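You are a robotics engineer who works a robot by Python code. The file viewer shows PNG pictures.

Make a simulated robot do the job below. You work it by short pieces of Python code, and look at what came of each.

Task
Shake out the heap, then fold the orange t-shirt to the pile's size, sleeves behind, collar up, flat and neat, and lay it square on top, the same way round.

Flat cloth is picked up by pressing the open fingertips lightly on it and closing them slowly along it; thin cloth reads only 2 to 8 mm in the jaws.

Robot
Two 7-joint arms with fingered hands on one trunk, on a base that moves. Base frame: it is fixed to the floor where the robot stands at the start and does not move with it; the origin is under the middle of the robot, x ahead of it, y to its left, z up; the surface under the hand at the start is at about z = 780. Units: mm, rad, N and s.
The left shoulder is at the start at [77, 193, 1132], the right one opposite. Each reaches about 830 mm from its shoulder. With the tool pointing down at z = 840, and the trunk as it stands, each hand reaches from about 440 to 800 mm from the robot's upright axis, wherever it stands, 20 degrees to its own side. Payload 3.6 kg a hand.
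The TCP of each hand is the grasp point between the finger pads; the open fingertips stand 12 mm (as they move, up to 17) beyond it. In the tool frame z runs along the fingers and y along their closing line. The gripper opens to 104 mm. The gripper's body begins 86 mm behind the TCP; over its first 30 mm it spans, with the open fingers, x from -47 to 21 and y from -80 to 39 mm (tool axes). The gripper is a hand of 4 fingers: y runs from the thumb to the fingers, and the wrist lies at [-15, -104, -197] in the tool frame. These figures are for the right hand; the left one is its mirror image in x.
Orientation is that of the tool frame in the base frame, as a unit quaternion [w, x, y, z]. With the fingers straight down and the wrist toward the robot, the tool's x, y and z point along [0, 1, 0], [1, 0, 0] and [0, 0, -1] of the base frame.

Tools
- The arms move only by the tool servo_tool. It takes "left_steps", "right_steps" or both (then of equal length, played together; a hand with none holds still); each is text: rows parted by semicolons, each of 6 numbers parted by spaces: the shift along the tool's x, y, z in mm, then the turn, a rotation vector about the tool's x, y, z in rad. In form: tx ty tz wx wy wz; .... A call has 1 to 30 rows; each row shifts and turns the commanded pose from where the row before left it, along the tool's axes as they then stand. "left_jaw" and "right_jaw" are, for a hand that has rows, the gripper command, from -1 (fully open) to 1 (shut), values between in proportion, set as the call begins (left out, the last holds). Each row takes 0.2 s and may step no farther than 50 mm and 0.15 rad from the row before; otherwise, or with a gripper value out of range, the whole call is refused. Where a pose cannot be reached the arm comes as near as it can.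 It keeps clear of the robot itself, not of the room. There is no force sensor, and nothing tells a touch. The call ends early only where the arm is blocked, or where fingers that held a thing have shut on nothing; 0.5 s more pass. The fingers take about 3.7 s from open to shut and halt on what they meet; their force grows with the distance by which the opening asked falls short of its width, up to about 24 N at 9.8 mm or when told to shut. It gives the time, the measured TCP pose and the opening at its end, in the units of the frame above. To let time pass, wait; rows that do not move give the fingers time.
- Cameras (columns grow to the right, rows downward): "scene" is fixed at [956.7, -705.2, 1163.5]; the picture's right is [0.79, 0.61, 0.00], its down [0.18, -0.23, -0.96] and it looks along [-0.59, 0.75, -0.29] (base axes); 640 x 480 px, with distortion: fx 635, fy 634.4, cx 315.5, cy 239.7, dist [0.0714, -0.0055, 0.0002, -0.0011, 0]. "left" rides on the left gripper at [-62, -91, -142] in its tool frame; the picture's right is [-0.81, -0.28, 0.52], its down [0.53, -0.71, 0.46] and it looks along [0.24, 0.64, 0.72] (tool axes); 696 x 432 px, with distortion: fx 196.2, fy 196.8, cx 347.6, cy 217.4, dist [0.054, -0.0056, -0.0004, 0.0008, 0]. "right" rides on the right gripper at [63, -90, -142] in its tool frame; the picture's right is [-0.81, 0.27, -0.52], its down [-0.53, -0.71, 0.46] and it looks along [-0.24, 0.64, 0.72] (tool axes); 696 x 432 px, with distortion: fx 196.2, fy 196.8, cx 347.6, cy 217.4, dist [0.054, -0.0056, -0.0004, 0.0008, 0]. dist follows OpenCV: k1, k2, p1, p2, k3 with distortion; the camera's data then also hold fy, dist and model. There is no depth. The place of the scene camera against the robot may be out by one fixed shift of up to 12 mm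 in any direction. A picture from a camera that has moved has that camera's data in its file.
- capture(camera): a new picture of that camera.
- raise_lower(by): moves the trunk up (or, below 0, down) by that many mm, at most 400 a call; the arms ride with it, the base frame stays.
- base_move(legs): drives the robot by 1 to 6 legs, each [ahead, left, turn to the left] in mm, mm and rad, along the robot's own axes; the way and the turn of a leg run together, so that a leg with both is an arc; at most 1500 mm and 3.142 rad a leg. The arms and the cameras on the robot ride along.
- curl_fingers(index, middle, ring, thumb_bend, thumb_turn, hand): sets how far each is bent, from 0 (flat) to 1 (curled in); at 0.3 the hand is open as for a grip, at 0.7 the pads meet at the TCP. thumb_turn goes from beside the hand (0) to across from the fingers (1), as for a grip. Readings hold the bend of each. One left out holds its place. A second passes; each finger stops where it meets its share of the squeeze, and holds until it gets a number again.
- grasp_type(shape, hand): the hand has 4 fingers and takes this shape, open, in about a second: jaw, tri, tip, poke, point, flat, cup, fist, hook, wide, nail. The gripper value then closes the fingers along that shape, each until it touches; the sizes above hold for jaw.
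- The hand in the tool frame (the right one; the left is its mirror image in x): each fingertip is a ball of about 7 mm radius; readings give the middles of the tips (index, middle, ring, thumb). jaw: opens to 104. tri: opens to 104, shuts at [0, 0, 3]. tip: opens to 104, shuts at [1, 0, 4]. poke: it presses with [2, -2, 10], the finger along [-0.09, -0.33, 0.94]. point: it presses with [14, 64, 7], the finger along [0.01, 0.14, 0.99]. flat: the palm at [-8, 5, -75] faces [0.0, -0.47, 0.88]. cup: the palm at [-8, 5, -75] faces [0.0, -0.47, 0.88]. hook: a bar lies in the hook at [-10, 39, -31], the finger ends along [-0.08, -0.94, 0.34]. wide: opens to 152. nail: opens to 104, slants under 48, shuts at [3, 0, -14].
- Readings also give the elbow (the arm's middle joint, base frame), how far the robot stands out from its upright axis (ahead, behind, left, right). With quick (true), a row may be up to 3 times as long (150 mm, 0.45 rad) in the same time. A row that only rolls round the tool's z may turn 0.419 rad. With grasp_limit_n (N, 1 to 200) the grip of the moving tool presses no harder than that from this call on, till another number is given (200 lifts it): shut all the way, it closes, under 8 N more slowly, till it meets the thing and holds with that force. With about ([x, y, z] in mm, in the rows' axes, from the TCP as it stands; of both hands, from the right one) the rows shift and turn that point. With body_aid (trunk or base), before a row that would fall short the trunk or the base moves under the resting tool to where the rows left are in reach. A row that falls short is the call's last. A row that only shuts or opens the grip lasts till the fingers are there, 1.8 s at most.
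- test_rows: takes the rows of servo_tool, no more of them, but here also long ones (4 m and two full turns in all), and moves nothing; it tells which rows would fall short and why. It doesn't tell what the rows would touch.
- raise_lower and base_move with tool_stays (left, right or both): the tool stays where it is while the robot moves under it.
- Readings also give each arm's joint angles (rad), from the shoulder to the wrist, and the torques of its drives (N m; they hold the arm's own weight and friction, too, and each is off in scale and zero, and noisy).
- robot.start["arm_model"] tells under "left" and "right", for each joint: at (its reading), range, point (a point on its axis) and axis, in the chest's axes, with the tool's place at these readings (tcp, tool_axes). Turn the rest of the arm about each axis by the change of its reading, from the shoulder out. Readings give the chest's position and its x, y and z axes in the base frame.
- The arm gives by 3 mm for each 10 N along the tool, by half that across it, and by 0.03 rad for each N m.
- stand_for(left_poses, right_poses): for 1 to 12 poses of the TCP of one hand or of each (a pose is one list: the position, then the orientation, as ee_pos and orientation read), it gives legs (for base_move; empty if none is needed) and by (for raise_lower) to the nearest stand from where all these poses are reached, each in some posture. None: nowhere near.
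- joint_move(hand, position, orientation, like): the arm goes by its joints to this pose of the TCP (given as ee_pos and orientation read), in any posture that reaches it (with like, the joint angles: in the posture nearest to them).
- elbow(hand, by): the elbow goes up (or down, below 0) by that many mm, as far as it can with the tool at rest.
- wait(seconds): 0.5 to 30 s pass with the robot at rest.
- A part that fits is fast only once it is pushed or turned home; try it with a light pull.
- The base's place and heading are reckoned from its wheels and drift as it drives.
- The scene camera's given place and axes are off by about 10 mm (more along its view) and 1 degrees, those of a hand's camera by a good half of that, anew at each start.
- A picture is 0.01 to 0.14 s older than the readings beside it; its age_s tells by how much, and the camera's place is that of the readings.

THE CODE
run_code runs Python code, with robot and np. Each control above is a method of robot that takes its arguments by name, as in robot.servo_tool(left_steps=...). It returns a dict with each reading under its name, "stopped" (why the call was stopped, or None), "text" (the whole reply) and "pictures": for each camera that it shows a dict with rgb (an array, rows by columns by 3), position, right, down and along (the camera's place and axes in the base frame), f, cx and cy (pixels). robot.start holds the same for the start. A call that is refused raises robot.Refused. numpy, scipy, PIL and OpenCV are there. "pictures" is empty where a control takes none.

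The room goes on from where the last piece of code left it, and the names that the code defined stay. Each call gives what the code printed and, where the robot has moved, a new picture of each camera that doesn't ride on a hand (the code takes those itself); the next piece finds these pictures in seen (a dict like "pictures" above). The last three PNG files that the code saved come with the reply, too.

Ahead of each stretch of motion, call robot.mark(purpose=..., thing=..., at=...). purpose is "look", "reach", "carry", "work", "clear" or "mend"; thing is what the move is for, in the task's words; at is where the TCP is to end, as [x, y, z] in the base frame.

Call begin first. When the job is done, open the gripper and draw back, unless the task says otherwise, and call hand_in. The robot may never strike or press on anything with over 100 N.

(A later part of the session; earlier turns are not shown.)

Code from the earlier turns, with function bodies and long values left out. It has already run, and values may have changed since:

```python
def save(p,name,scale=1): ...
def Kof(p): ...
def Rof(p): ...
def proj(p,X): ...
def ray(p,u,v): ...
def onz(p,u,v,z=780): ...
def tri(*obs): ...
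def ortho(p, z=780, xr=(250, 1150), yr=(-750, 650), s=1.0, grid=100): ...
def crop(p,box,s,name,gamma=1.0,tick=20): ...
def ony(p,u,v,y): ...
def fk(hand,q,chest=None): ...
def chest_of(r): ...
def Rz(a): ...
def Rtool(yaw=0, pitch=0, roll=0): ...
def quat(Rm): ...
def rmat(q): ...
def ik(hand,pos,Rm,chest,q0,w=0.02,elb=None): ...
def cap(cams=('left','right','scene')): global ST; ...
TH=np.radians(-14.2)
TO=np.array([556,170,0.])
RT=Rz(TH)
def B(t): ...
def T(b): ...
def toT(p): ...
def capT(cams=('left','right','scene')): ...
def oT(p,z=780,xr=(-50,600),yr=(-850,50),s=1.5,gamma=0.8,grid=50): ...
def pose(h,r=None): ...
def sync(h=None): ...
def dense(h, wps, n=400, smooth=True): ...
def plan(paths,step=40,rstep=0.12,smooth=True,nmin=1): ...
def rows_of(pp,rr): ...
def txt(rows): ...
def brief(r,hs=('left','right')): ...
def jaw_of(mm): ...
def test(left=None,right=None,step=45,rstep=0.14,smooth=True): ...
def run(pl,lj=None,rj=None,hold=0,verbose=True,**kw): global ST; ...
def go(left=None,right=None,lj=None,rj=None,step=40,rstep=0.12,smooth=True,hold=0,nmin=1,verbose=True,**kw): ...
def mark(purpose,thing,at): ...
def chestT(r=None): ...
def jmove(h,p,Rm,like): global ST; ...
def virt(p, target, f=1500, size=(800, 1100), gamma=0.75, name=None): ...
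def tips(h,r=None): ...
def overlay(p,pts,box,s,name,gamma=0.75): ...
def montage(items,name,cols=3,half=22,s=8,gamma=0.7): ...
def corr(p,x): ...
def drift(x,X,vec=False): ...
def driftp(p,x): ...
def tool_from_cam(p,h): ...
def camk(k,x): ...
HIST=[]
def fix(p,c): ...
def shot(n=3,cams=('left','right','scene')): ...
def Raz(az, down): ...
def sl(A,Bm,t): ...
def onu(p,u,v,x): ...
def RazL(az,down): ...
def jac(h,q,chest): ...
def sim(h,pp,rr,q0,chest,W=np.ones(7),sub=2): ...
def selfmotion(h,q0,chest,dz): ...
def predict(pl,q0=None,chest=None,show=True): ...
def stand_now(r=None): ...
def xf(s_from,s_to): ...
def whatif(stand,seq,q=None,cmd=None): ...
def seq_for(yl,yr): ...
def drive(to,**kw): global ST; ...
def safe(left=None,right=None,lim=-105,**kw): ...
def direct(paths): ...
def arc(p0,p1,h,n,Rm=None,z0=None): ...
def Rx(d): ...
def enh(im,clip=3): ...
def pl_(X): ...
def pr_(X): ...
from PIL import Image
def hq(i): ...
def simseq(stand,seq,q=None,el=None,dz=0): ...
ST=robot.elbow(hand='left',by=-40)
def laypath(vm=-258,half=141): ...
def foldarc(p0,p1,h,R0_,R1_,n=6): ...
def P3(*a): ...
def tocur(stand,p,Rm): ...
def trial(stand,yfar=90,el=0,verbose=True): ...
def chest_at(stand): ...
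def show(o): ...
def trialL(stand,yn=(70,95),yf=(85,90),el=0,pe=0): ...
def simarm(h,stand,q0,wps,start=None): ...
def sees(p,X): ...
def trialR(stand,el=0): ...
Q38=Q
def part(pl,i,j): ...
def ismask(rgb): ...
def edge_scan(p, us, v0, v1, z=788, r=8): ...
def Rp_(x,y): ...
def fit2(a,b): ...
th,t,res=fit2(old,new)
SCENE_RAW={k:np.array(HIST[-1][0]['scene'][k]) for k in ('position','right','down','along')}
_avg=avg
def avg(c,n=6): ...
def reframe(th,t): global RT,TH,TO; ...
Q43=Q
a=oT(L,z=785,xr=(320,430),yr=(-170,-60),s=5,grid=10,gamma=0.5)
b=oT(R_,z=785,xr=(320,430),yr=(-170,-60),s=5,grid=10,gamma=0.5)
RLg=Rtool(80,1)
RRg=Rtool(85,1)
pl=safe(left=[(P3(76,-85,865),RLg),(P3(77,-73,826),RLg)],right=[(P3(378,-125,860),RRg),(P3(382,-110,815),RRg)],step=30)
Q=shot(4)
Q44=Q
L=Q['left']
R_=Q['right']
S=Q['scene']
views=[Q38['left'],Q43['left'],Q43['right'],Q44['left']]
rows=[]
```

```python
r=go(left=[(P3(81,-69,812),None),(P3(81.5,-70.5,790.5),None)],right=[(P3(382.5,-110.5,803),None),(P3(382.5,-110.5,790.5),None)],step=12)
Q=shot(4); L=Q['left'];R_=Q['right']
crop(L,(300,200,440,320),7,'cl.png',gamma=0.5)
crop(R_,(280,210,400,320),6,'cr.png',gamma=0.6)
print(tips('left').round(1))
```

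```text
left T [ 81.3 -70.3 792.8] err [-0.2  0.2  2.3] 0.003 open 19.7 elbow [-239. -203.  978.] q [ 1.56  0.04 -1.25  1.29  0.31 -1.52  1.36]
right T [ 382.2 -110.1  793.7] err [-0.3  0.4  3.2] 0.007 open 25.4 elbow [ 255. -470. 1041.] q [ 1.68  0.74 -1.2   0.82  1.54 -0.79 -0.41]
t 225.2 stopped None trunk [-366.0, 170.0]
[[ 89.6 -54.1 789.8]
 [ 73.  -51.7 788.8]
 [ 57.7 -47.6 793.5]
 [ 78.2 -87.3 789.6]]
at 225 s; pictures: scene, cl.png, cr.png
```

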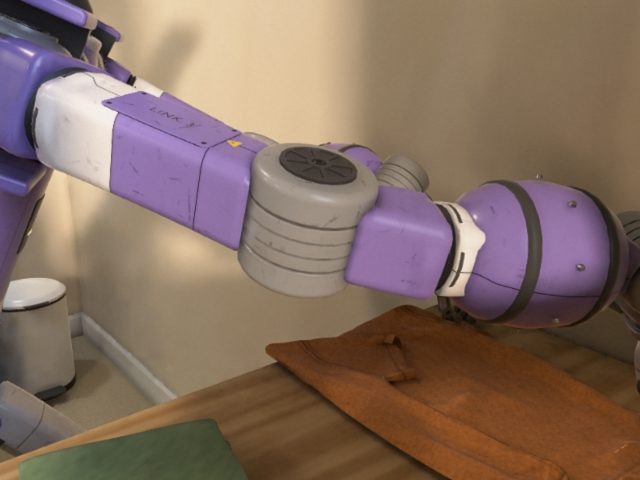

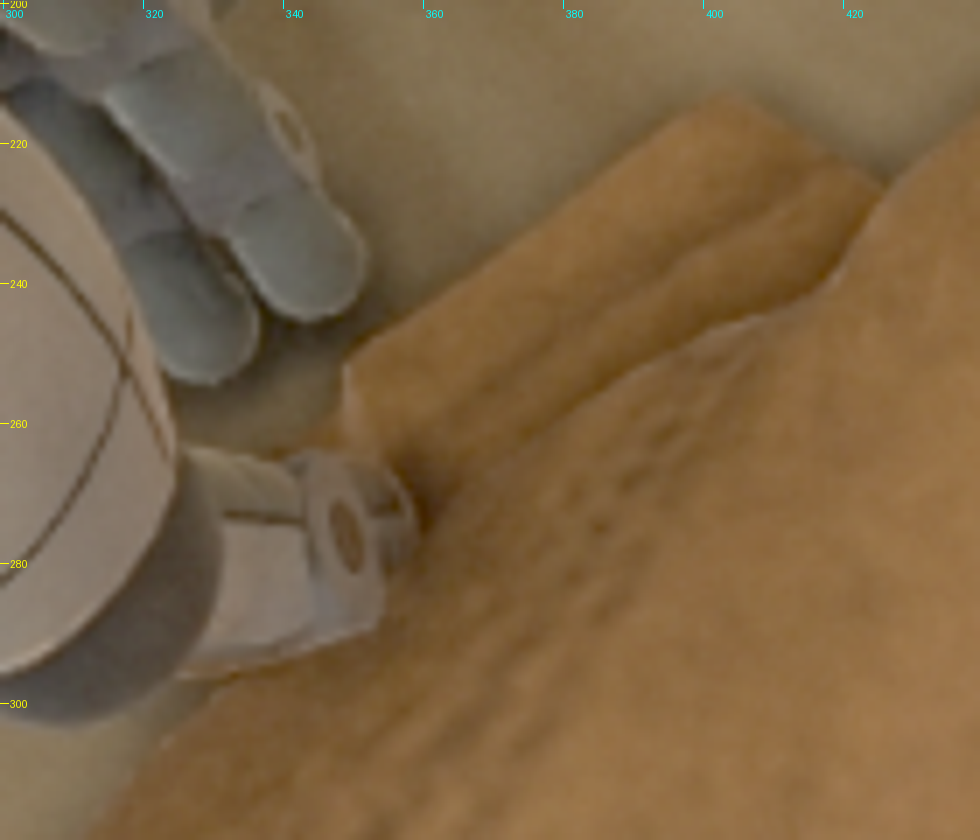

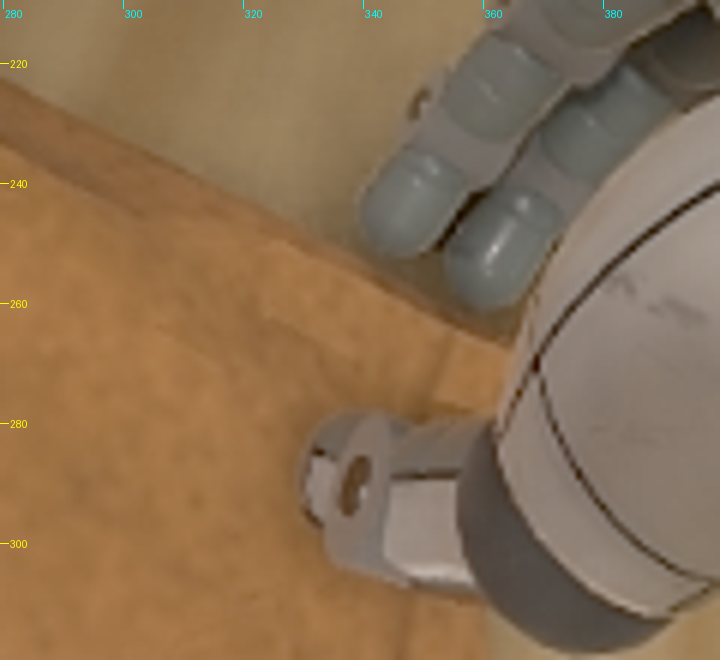

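```python
r=go(left=[(None,None)],right=[(None,None)],lj=0,rj=0)
Q=shot(4); L=Q['left'];R_=Q['right']
crop(L,(300,200,440,320),7,'cl.png',gamma=0.5)
crop(R_,(280,210,400,320),6,'cr.png',gamma=0.6)
print(ST['left_fingertips'],ST['right_fingertips'])
```

```text
left T [ 81.5 -70.7 792.5] err [-0.  -0.2  2. ] 0.004 open 0.0 elbow [-239. -203.  977.] q [ 1.56  0.04 -1.25  1.29  0.31 -1.52  1.36]
right T [ 381.7 -109.9  794.3] err [-0.8  0.6  3.8] 0.006 open 0.0 elbow [ 255. -470. 1041.] q [ 1.68  0.74 -1.2   0.82  1.54 -0.79 -0.4 ]
t 227.4 stopped None trunk [-366.0, 170.0]
[[-7.7, 4.4, 3.7], [11.5, 0.5, 4.3], [27.5, -0.8, -0.1], [0.6, -0.2, 3.9]] [[7.1, 3.1, 3.9], [-7.9, 2.5, 4.7], [-27.2, -0.4, -0.1], [-1.7, -9.0, 3.8]]
at 227 s; pictures: scene, cl.png, cr.png
```

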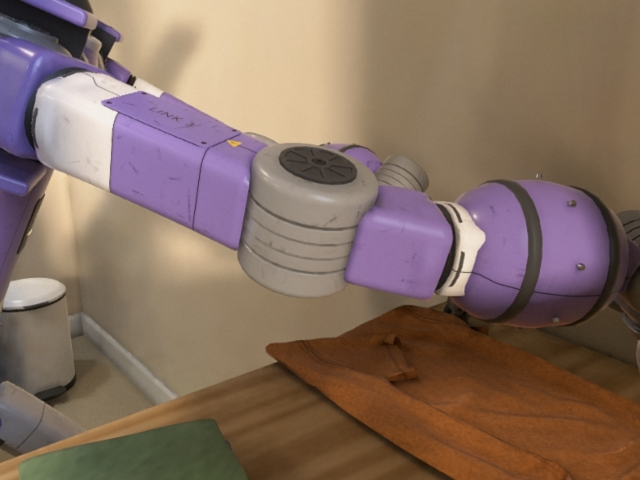

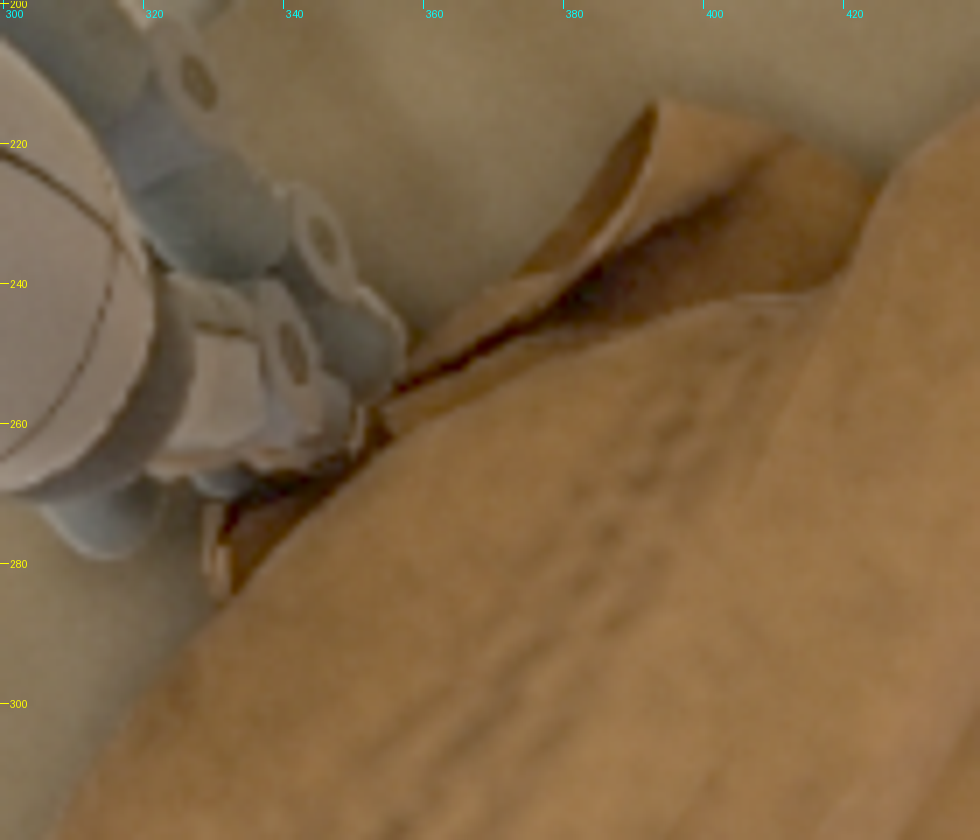

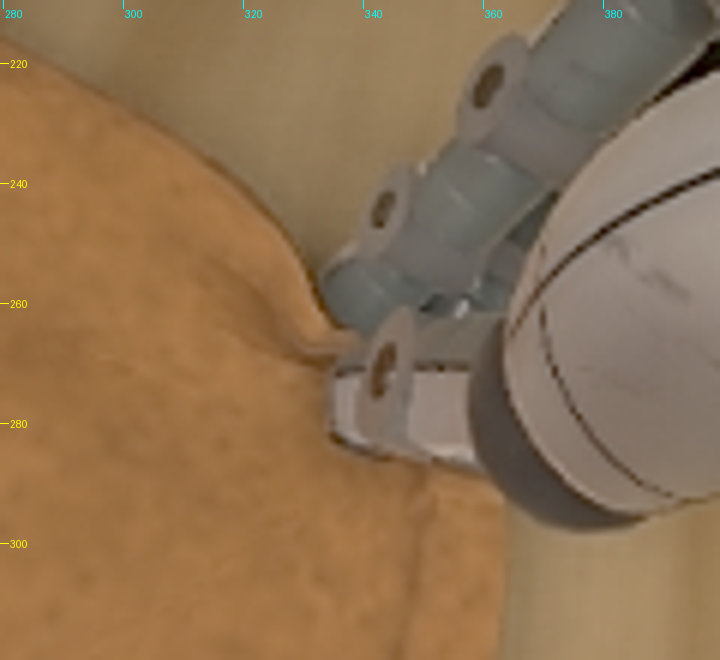

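```python
mark('work','fold the left side of the orange t-shirt in',np.array([72,-298,812.]))
pl=safe(left=[(P3(79,-63,812),None),(P3(76,-58,842),Rtool(82,0))],right=[(P3(382,-111,799),None),(P3(382,-114,809),None)],step=14)
r=run(pl)
Q=shot(3); L=Q['left'];R_=Q['right']
crop(L,(280,180,500,400),5,'cl.png',gamma=0.55)
crop(R_,(20,40,420,340),3,'cr.png',gamma=0.6)
```

```text
left rows 4 elbow v max -191.0 z min 983.0 end [-239. -191. 1000.] wrist v max -159.0 err 0.0 q [ 1.63  0.05 -1.19  1.32  0.38 -1.62  1.33]
right rows 4 elbow v max -472.0 z min 1042.0 end [ 261. -480. 1047.] wrist v max -219.0 err 0.0 q [ 1.7   0.78 -1.2   0.88  1.53 -0.82 -0.37]
left T [ 75.2 -57.7 842. ] err [-0.8  0.3 -0. ] 0.003 open 0.0 elbow [-239. -192.  998.] q [ 1.62  0.05 -1.18  1.33  0.36 -1.63  1.32]
right T [ 381.6 -113.7  809.6] err [-0.4  0.3  0.6] 0.007 open 0.0 elbow [ 262. -480. 1048.] q [ 1.7   0.79 -1.2   0.9   1.51 -0.82 -0.35]
t 228.7 stopped None trunk [-366.0, 170.0]
at 229 s; pictures: scene, cl.png, cr.png
```

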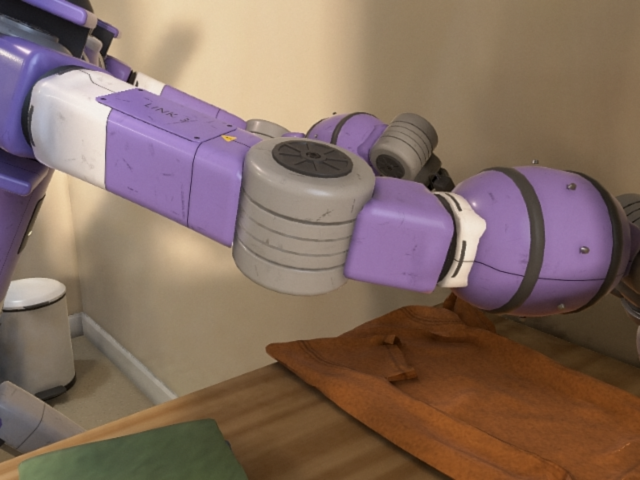

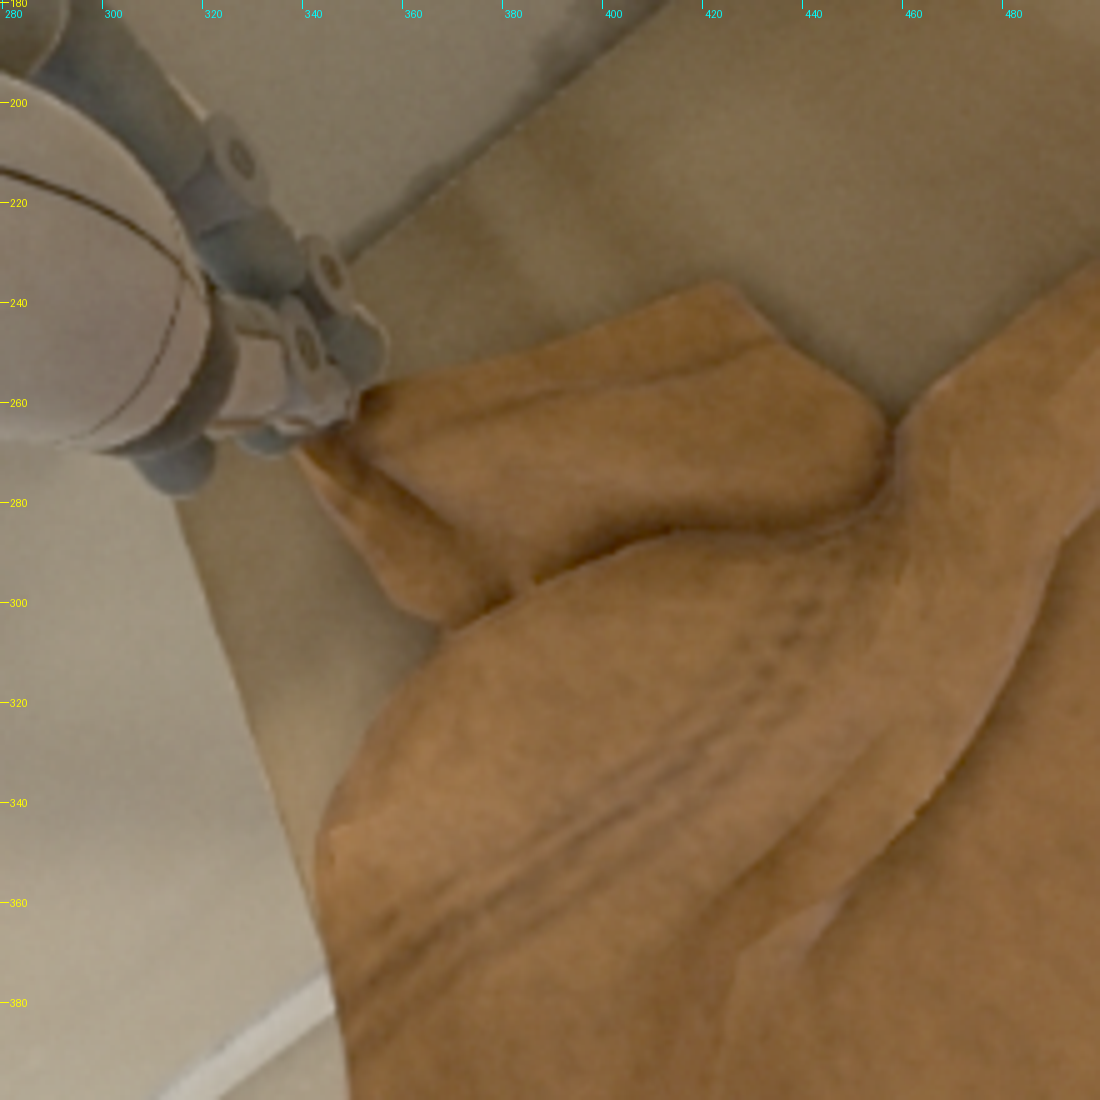

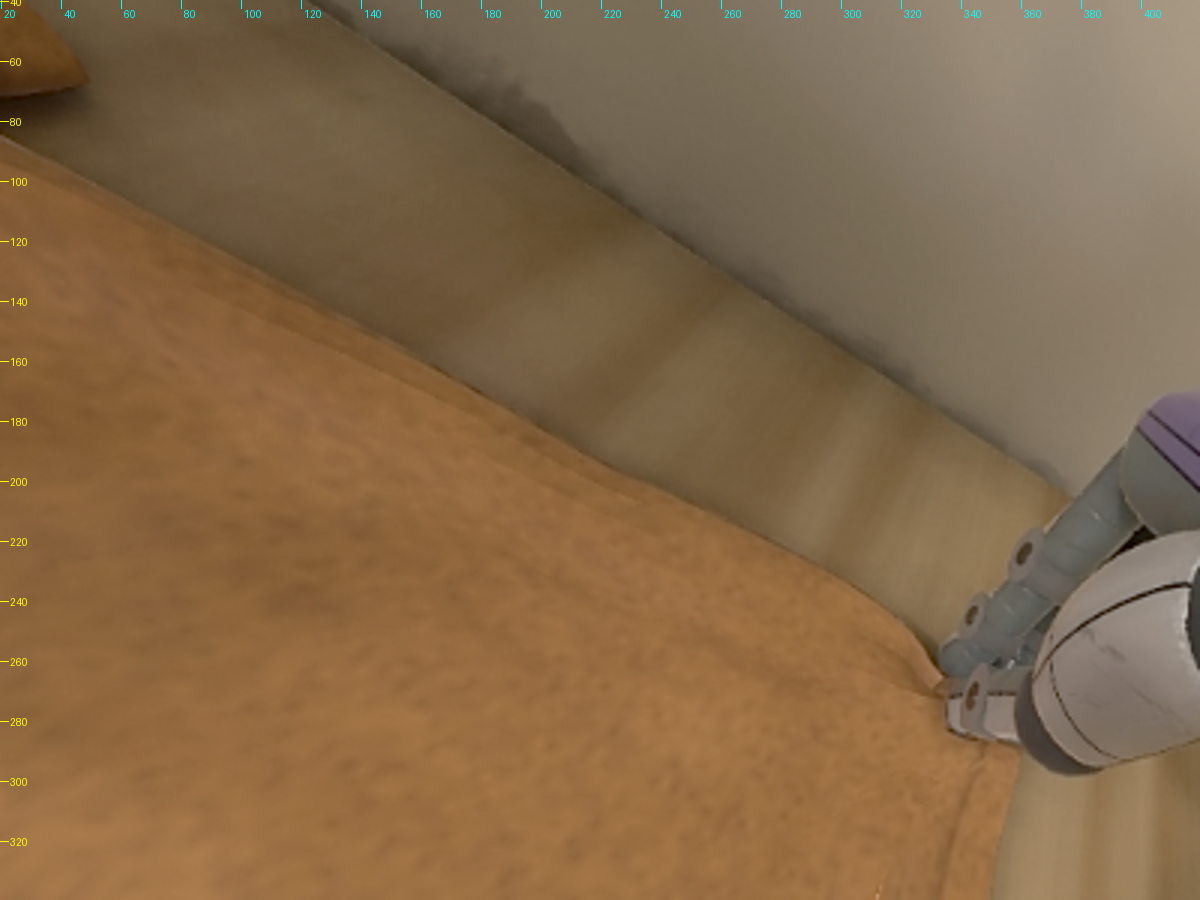

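```python
FL=[(P3(73,-68,882),Rtool(82,0)),(P3(71,-108,912),Rtool(84,-2)),(P3(71,-160,922),Rtool(86,-6,-3)),(P3(71,-222,905),Rtool(86,-9,-6)),(P3(72,-268,865),Rtool(84,-12,-9)),(P3(73,-290,826),Rtool(82,-12,-10))]
FR=[(P3(382,-122,824),Rtool(86,2)),(P3(382,-140,838),Rtool(87,3)),(P3(382,-166,845),Rtool(88,4)),(P3(382,-196,838),Rtool(90,5)),(P3(382,-219,822),Rtool(90,6)),(P3(382,-230,807),Rtool(90,6))]
pl=safe(left=FL,right=FR,step=20)
i=int(np.argmin(abs(pl['left'][0][:,1]+160))); print(i,len(pl['left'][0]))
plF=pl
r=run(part(plF,0,i))
Q=shot(3); L=Q['left'];R_=Q['right']
Image.fromarray(np.vstack([Q['left']['rgb'],Q['right']['rgb']]).astype(np.uint8)).resize((1044,1296)).save('lr.png')
```

```text
left rows 16 elbow v max -180.0 z min 974.0 end [-233. -209.  974.] wrist v max -162.0 err 0.0 q [ 1.56  0.01 -1.43  1.86  0.58 -1.87  1.96]
right rows 16 elbow v max -487.0 z min 1049.0 end [ 291. -615. 1062.] wrist v max -227.0 err 0.0 q [ 1.45  1.22 -1.14  1.38  1.72 -0.64 -0.47]
7 17
left T [  70.8 -153.1  922.3] err [-0.2  0.2  0.5] 0.004 open 0.0 elbow [-231. -174. 1050.] q [ 1.81  0.05 -1.25  1.62  0.69 -1.92  1.65]
right T [ 381.5 -162.4  845.1] err [-0.5  0.3  0.3] 0.01 open 0.0 elbow [ 288. -548. 1066.] q [ 1.68  1.03 -1.22  1.21  1.58 -0.8  -0.32]
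t 230.8 stopped None trunk [-366.0, 170.0]
at 231 s; pictures: scene, lr.png
```

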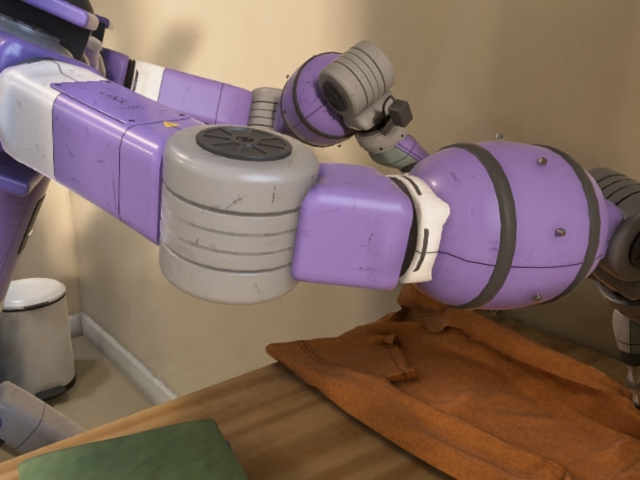

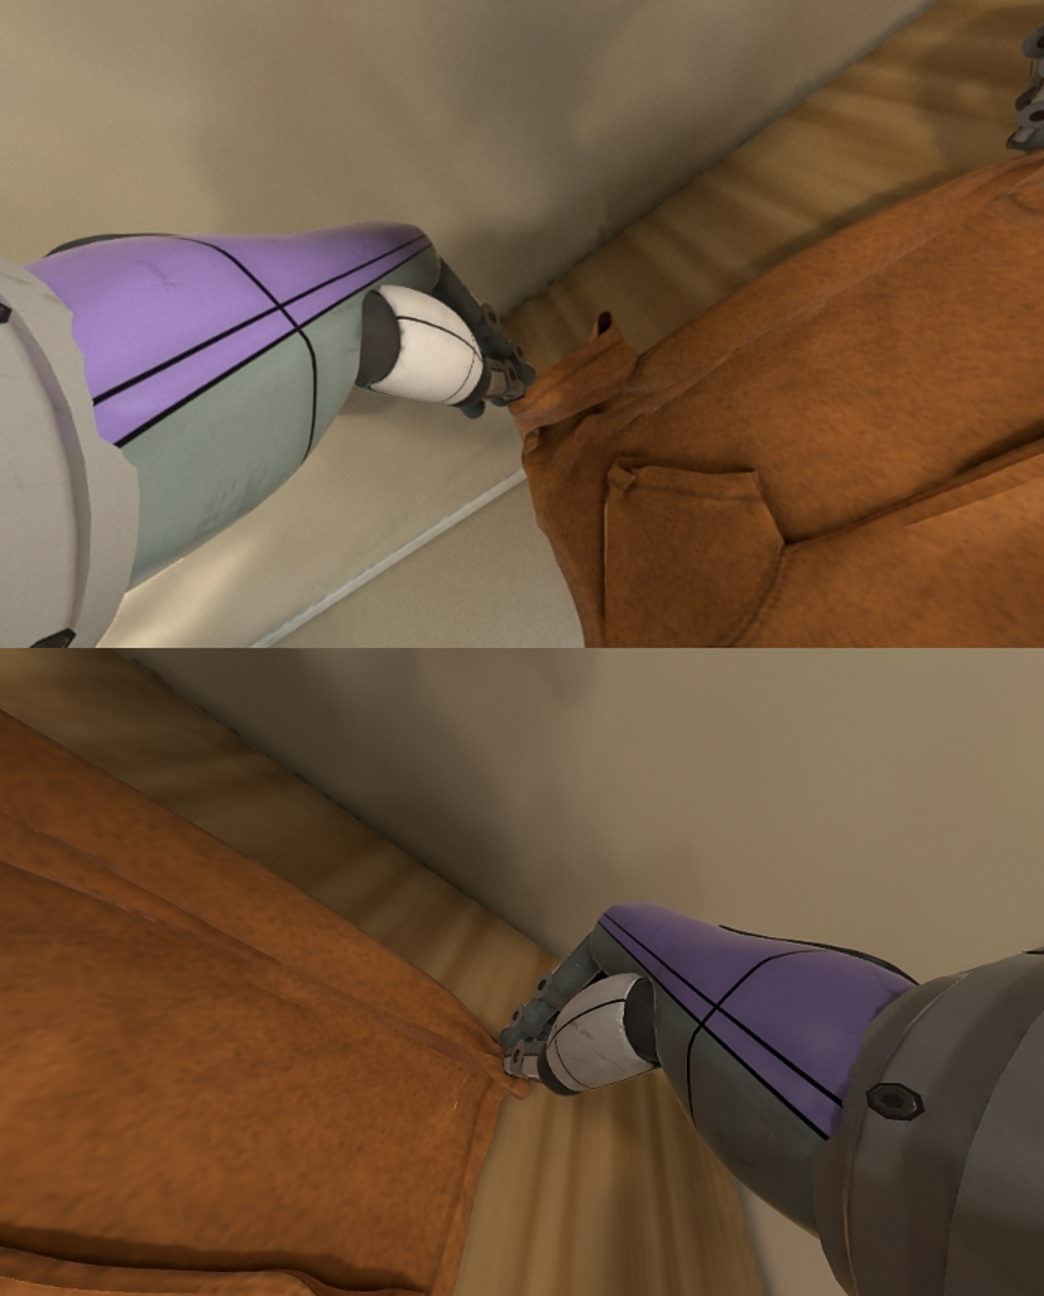

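```python
Q45=Q
crop(L,(320,170,560,400),5,'cl.png',gamma=0.55)
crop(Q['scene'],(360,270,640,440),5,'s.png',gamma=0.55)
a=oT(L,z=795,xr=(-30,430),yr=(-280,-40),s=2.2,gamma=0.55); b=oT(R_,z=795,xr=(-30,430),yr=(-280,-40),s=2.2,gamma=0.55)
Image.fromarray(np.hstack([enh(np.array(a),2),enh(np.array(b),2)])).save('top.png')
print(L['position'],R_['position'])
```

```text
[ 116.17609735 -227.6531665  1059.7154216 ] [ 314.44804368 -252.21588119  978.20531889]
at 231 s; pictures: cl.png, s.png, top.png
```

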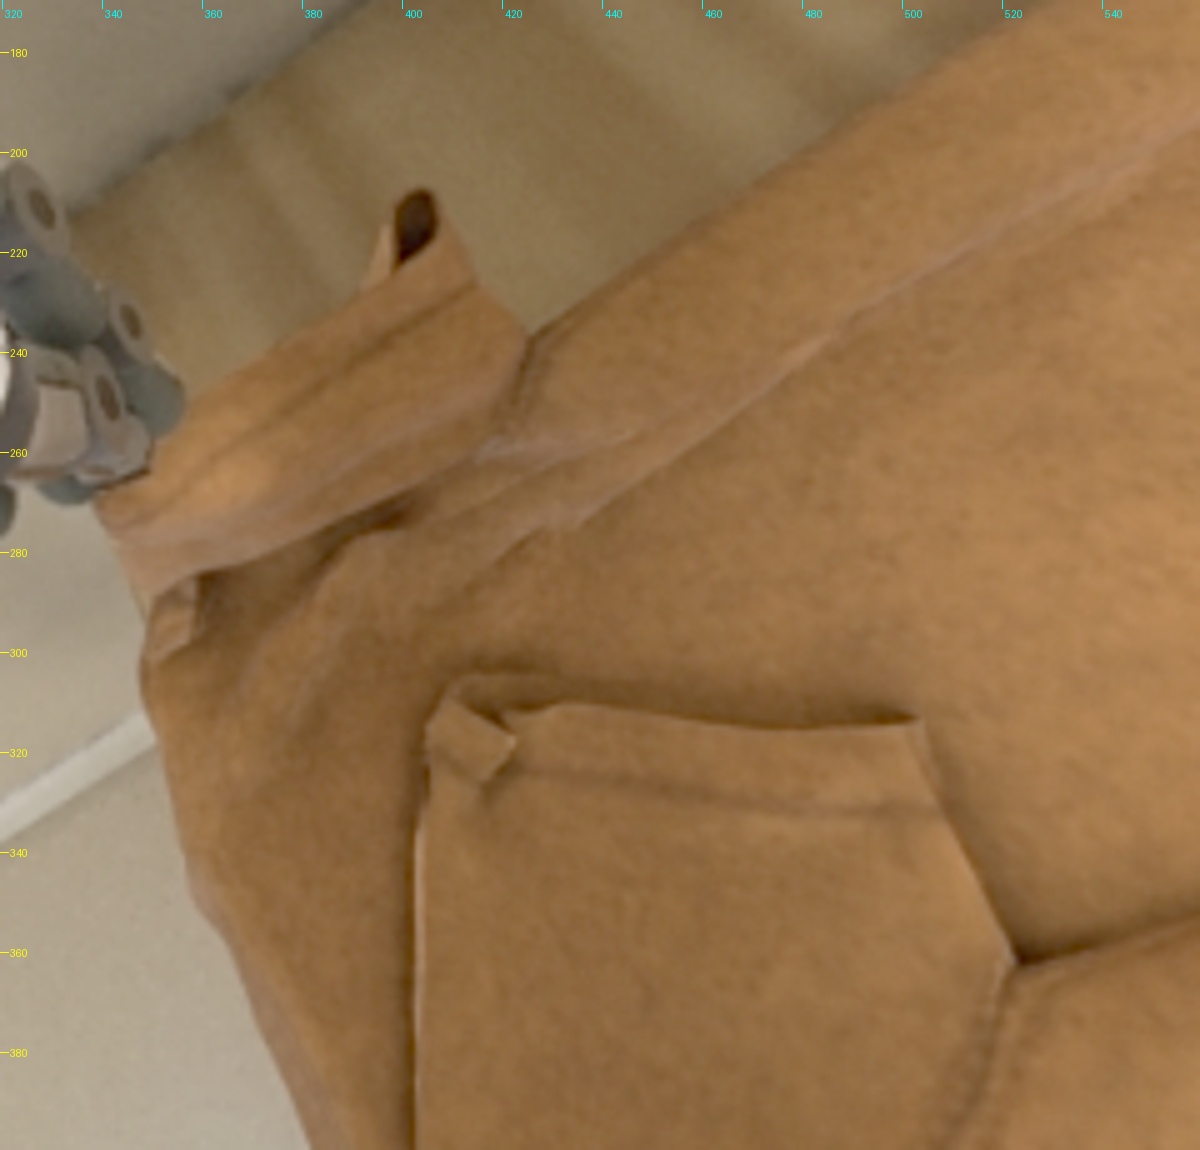

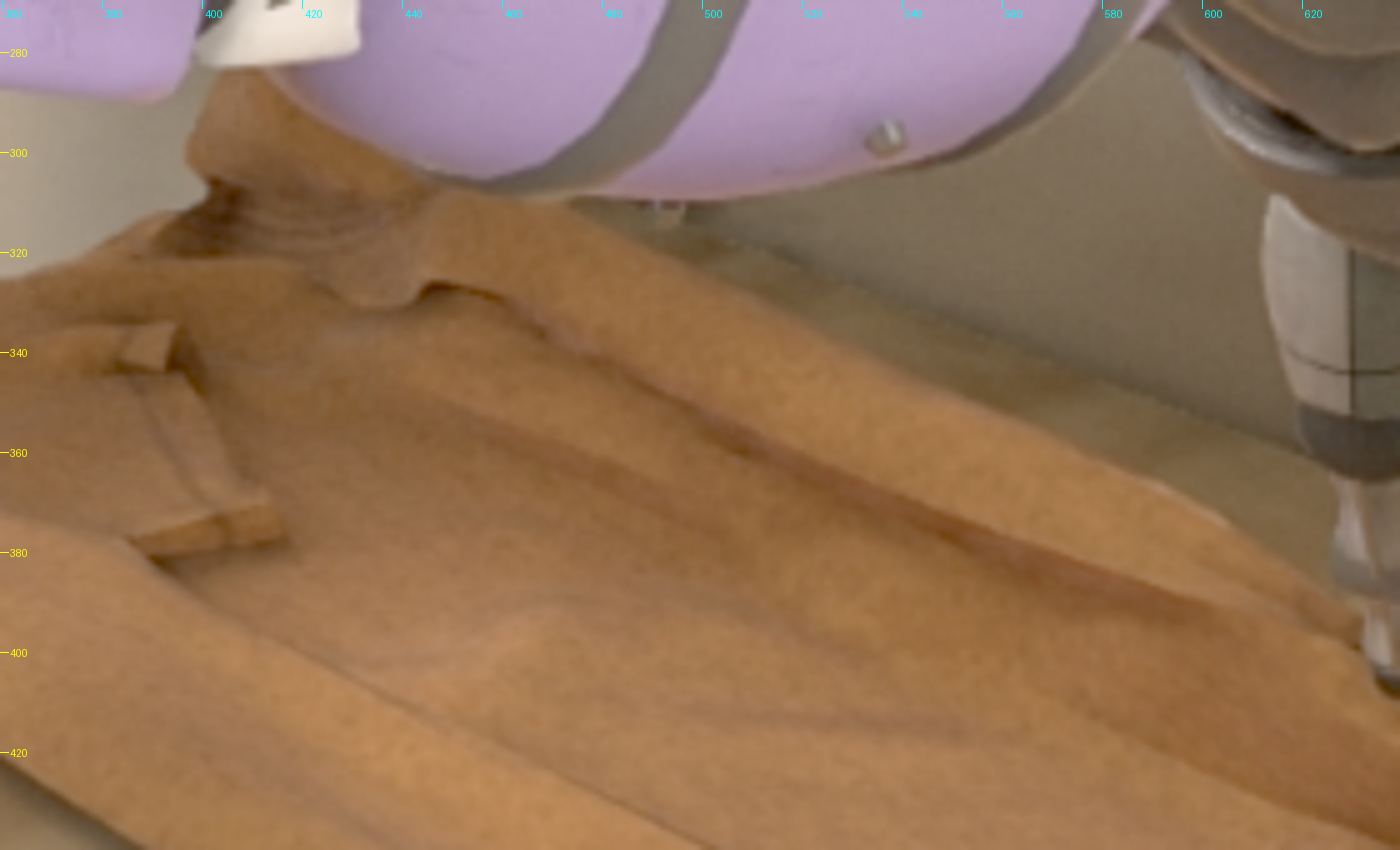

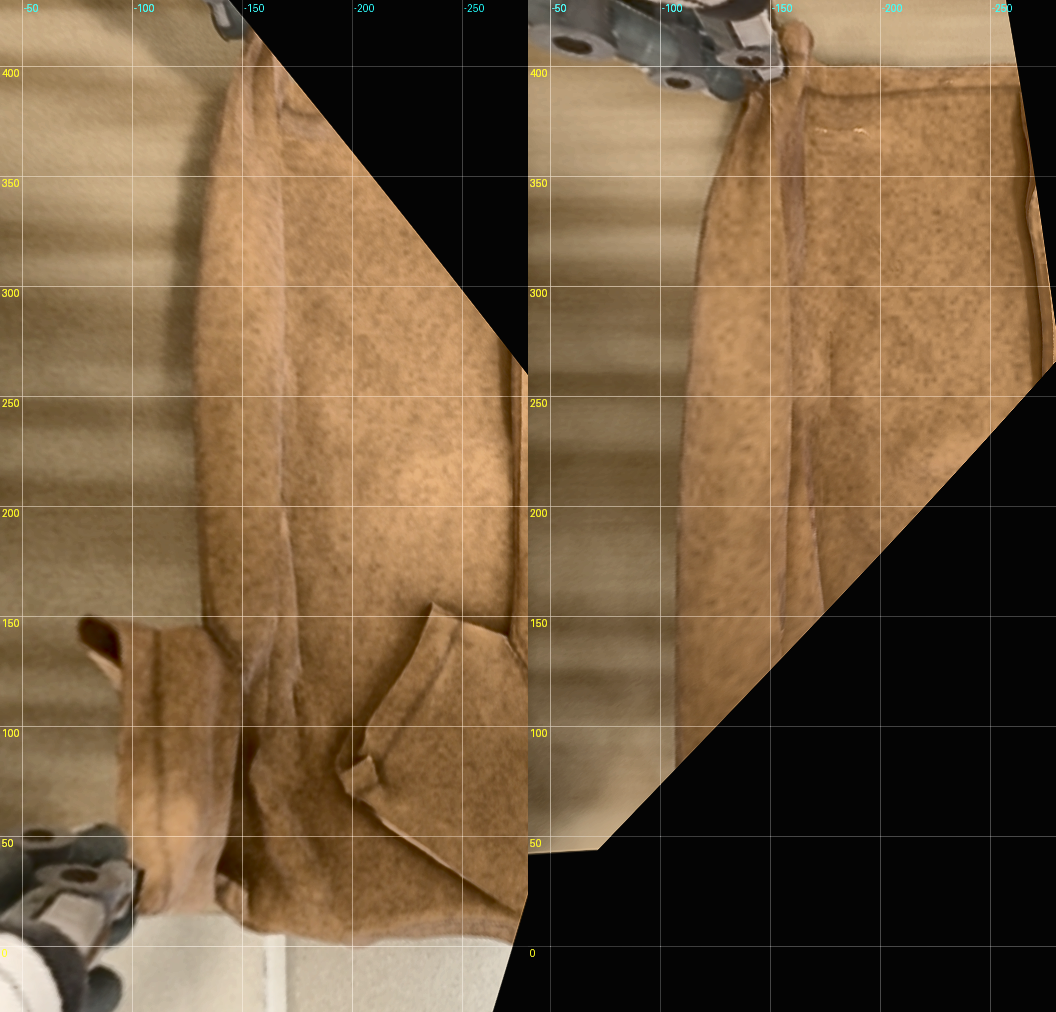

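```python
FL=[(P3(66,-190,926),Rtool(86,-8,-5)),(P3(65,-232,906),Rtool(86,-10,-7)),(P3(66,-262,875),Rtool(85,-12,-9))]
FR=[(P3(384,-183,850),Rtool(89,5)),(P3(384,-205,842),Rtool(90,6)),(P3(384,-220,829),Rtool(90,8))]
pl=safe(left=FL,right=FR,step=18)
r=run(pl)
Q=shot(3); L=Q['left'];R_=Q['right']; Q46=Q
crop(Q['scene'],(240,270,640,480),3,'s.png',gamma=0.55)
a=oT(L,z=795,xr=(-30,430),yr=(-360,-80),s=2.2,gamma=0.55); b=oT(R_,z=795,xr=(-30,430),yr=(-360,-80),s=2.2,gamma=0.55)
Image.fromarray(np.hstack([enh(np.array(a),2),enh(np.array(b),2)])).save('top.png')
print(L['position'],R_['position'])
```

```text
left rows 8 elbow v max -175.0 z min 1004.0 end [-232. -192. 1004.] wrist v max -248.0 err 0.0 q [ 1.66  0.03 -1.34  1.87  0.71 -1.95  1.96]
right rows 8 elbow v max -559.0 z min 1068.0 end [ 293. -614. 1070.] wrist v max -291.0 err 0.0 q [ 1.52  1.23 -1.18  1.39  1.75 -0.64 -0.47]
left T [  65.8 -261.8  874.8] err [-0.2  0.2 -0.2] 0.004 open 0.0 elbow [-230. -167. 1078.] q [ 1.93  0.06 -1.57  1.87  0.95 -1.74  2.16]
right T [ 383.8 -220.1  829.1] err [-0.2 -0.1  0.1] 0.005 open 0.0 elbow [ 293. -613. 1070.] q [ 1.52  1.23 -1.18  1.39  1.74 -0.64 -0.46]
t 233.5 stopped None trunk [-366.0, 170.0]
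[  97.32159849 -318.69224731 1024.32660135] [ 320.00856293 -321.25379972  955.37641965]
at 234 s; pictures: scene, s.png, top.png
```

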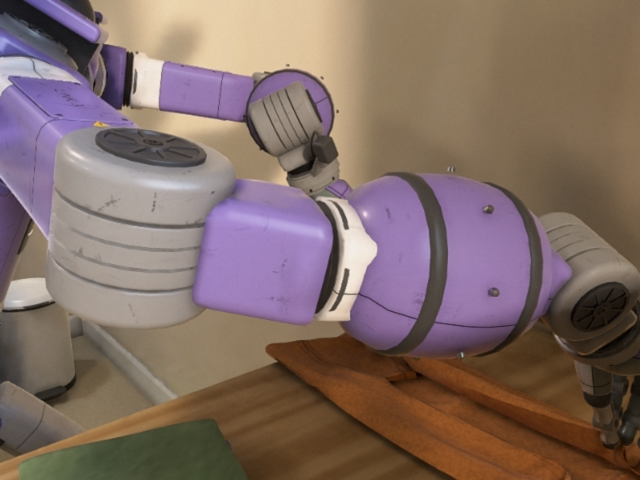

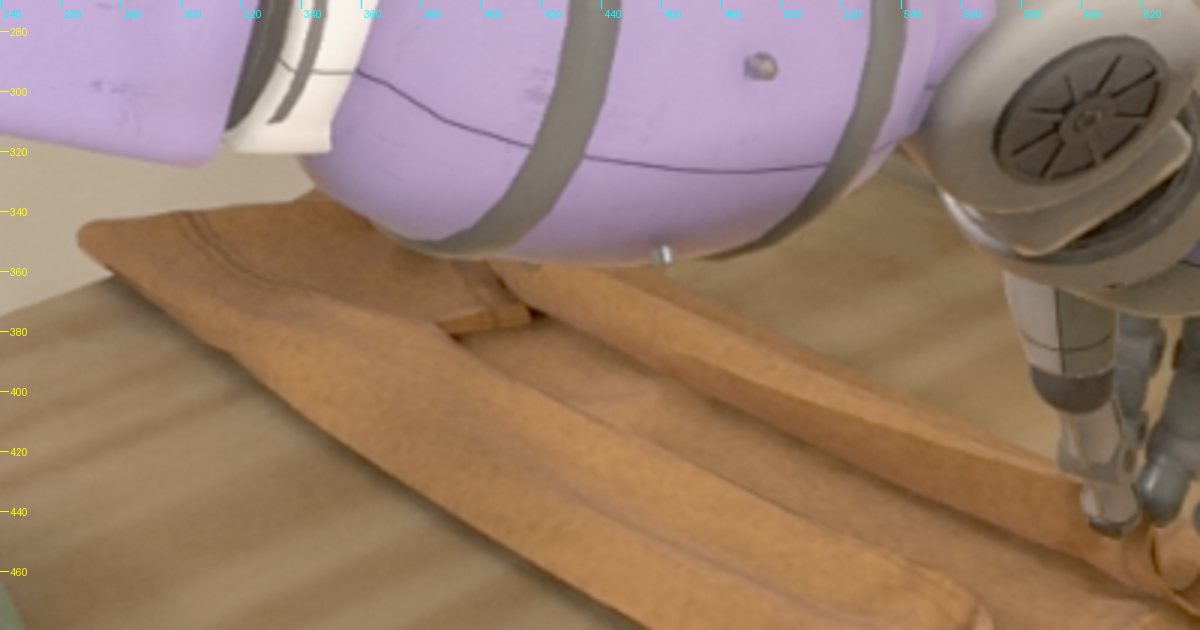

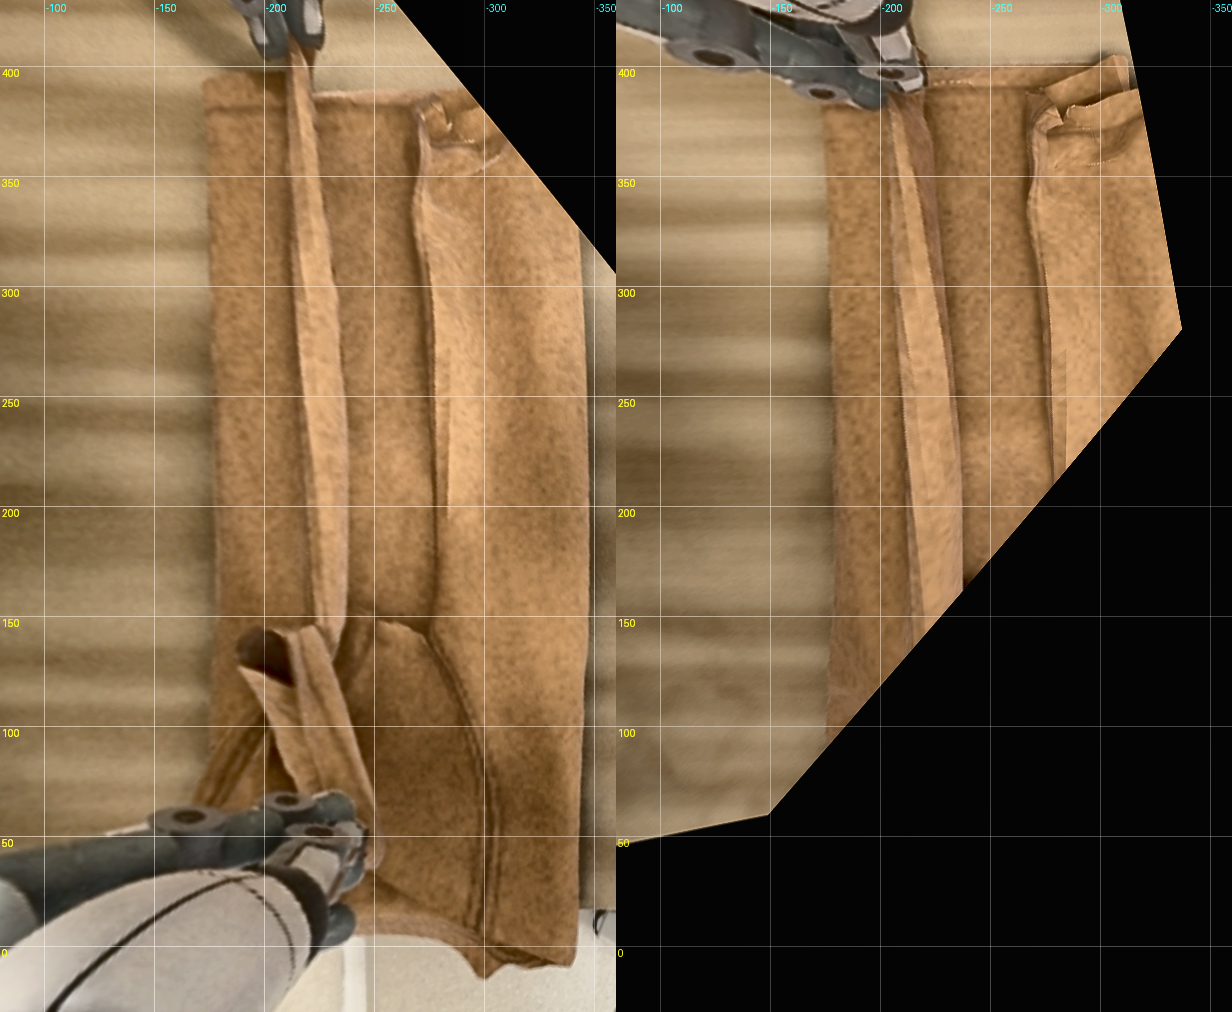

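```python
FL=[(P3(69,-282,842),Rtool(85,-10,-9)),(P3(71,-293,816),Rtool(84,-8,-9))]
FR=[(P3(384,-227,814),Rtool(90,10)),(P3(384,-230,803),Rtool(90,12))]
pl=safe(left=FL,right=FR,step=15)
r=run(pl)
def look(xr=(-30,430),yr=(-370,-110),z=792,s=2.2):
    global Q,L,R_,S
    Q=shot(3); L=Q['left'];R_=Q['right'];S=Q['scene']
    a=oT(L,z=z,xr=xr,yr=yr,s=s,gamma=0.55); b=oT(R_,z=z,xr=xr,yr=yr,s=s,gamma=0.55)
    Image.fromarray(np.hstack([enh(np.array(a),1.5),enh(np.array(b),1.5)])).save('top.png')
    Image.fromarray(np.vstack([L['rgb'],R_['rgb']]).astype(np.uint8)).resize((1044,1296)).save('lr.png')
look(); Q47=Q
print('left',edge_scan(L,(20,50,100,150,200,250,300,350),-195,-135))
print('right',edge_scan(R_,(150,200,250,300,350),-195,-135))
```

```text
left rows 5 elbow v max -170.0 z min 1047.0 end [-209. -186. 1047.] wrist v max -330.0 err 0.0 q [ 1.84 -0.03 -1.72  1.86  0.79 -1.72  2.27]
right rows 5 elbow v max -617.0 z min 1061.0 end [ 291. -627. 1061.] wrist v max -356.0 err 0.0 q [ 1.39  1.25 -1.15  1.4   1.89 -0.5  -0.63]
left T [  70.9 -293.   815.4] err [-0.1  0.  -0.6] 0.004 open 0.0 elbow [-209. -187. 1047.] q [ 1.84 -0.02 -1.73  1.86  0.78 -1.71  2.27]
right T [ 384.2 -229.8  803.4] err [0.2 0.2 0.4] 0.003 open 0.0 elbow [ 290. -628. 1061.] q [ 1.38  1.25 -1.14  1.39  1.89 -0.5  -0.64]
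t 235.1 stopped None trunk [-366.0, 170.0]
left [(100, np.float64(-171.0), np.float64(-174.9)), (150, np.float64(-172.0), np.float64(-175.8)), (200, np.float64(-173.0), np.float64(-176.8)), (250, np.float64(-173.5), np.float64(-177.3)), (300, np.float64(-171.5), np.float64(-175.4)), (350, np.float64(-169.0), np.float64(-172.9))]
right [(150, np.float64(-170.0), np.float64(-175.0)), (200, np.float64(-171.5), np.float64(-176.4)), (250, np.float64(-172.5), np.float64(-177.4)), (300, np.float64(-169.0), np.float64(-174.0)), (350, np.float64(-167.0), np.float64(-172.1))]
at 235 s; pictures: scene, top.png, lr.png
```

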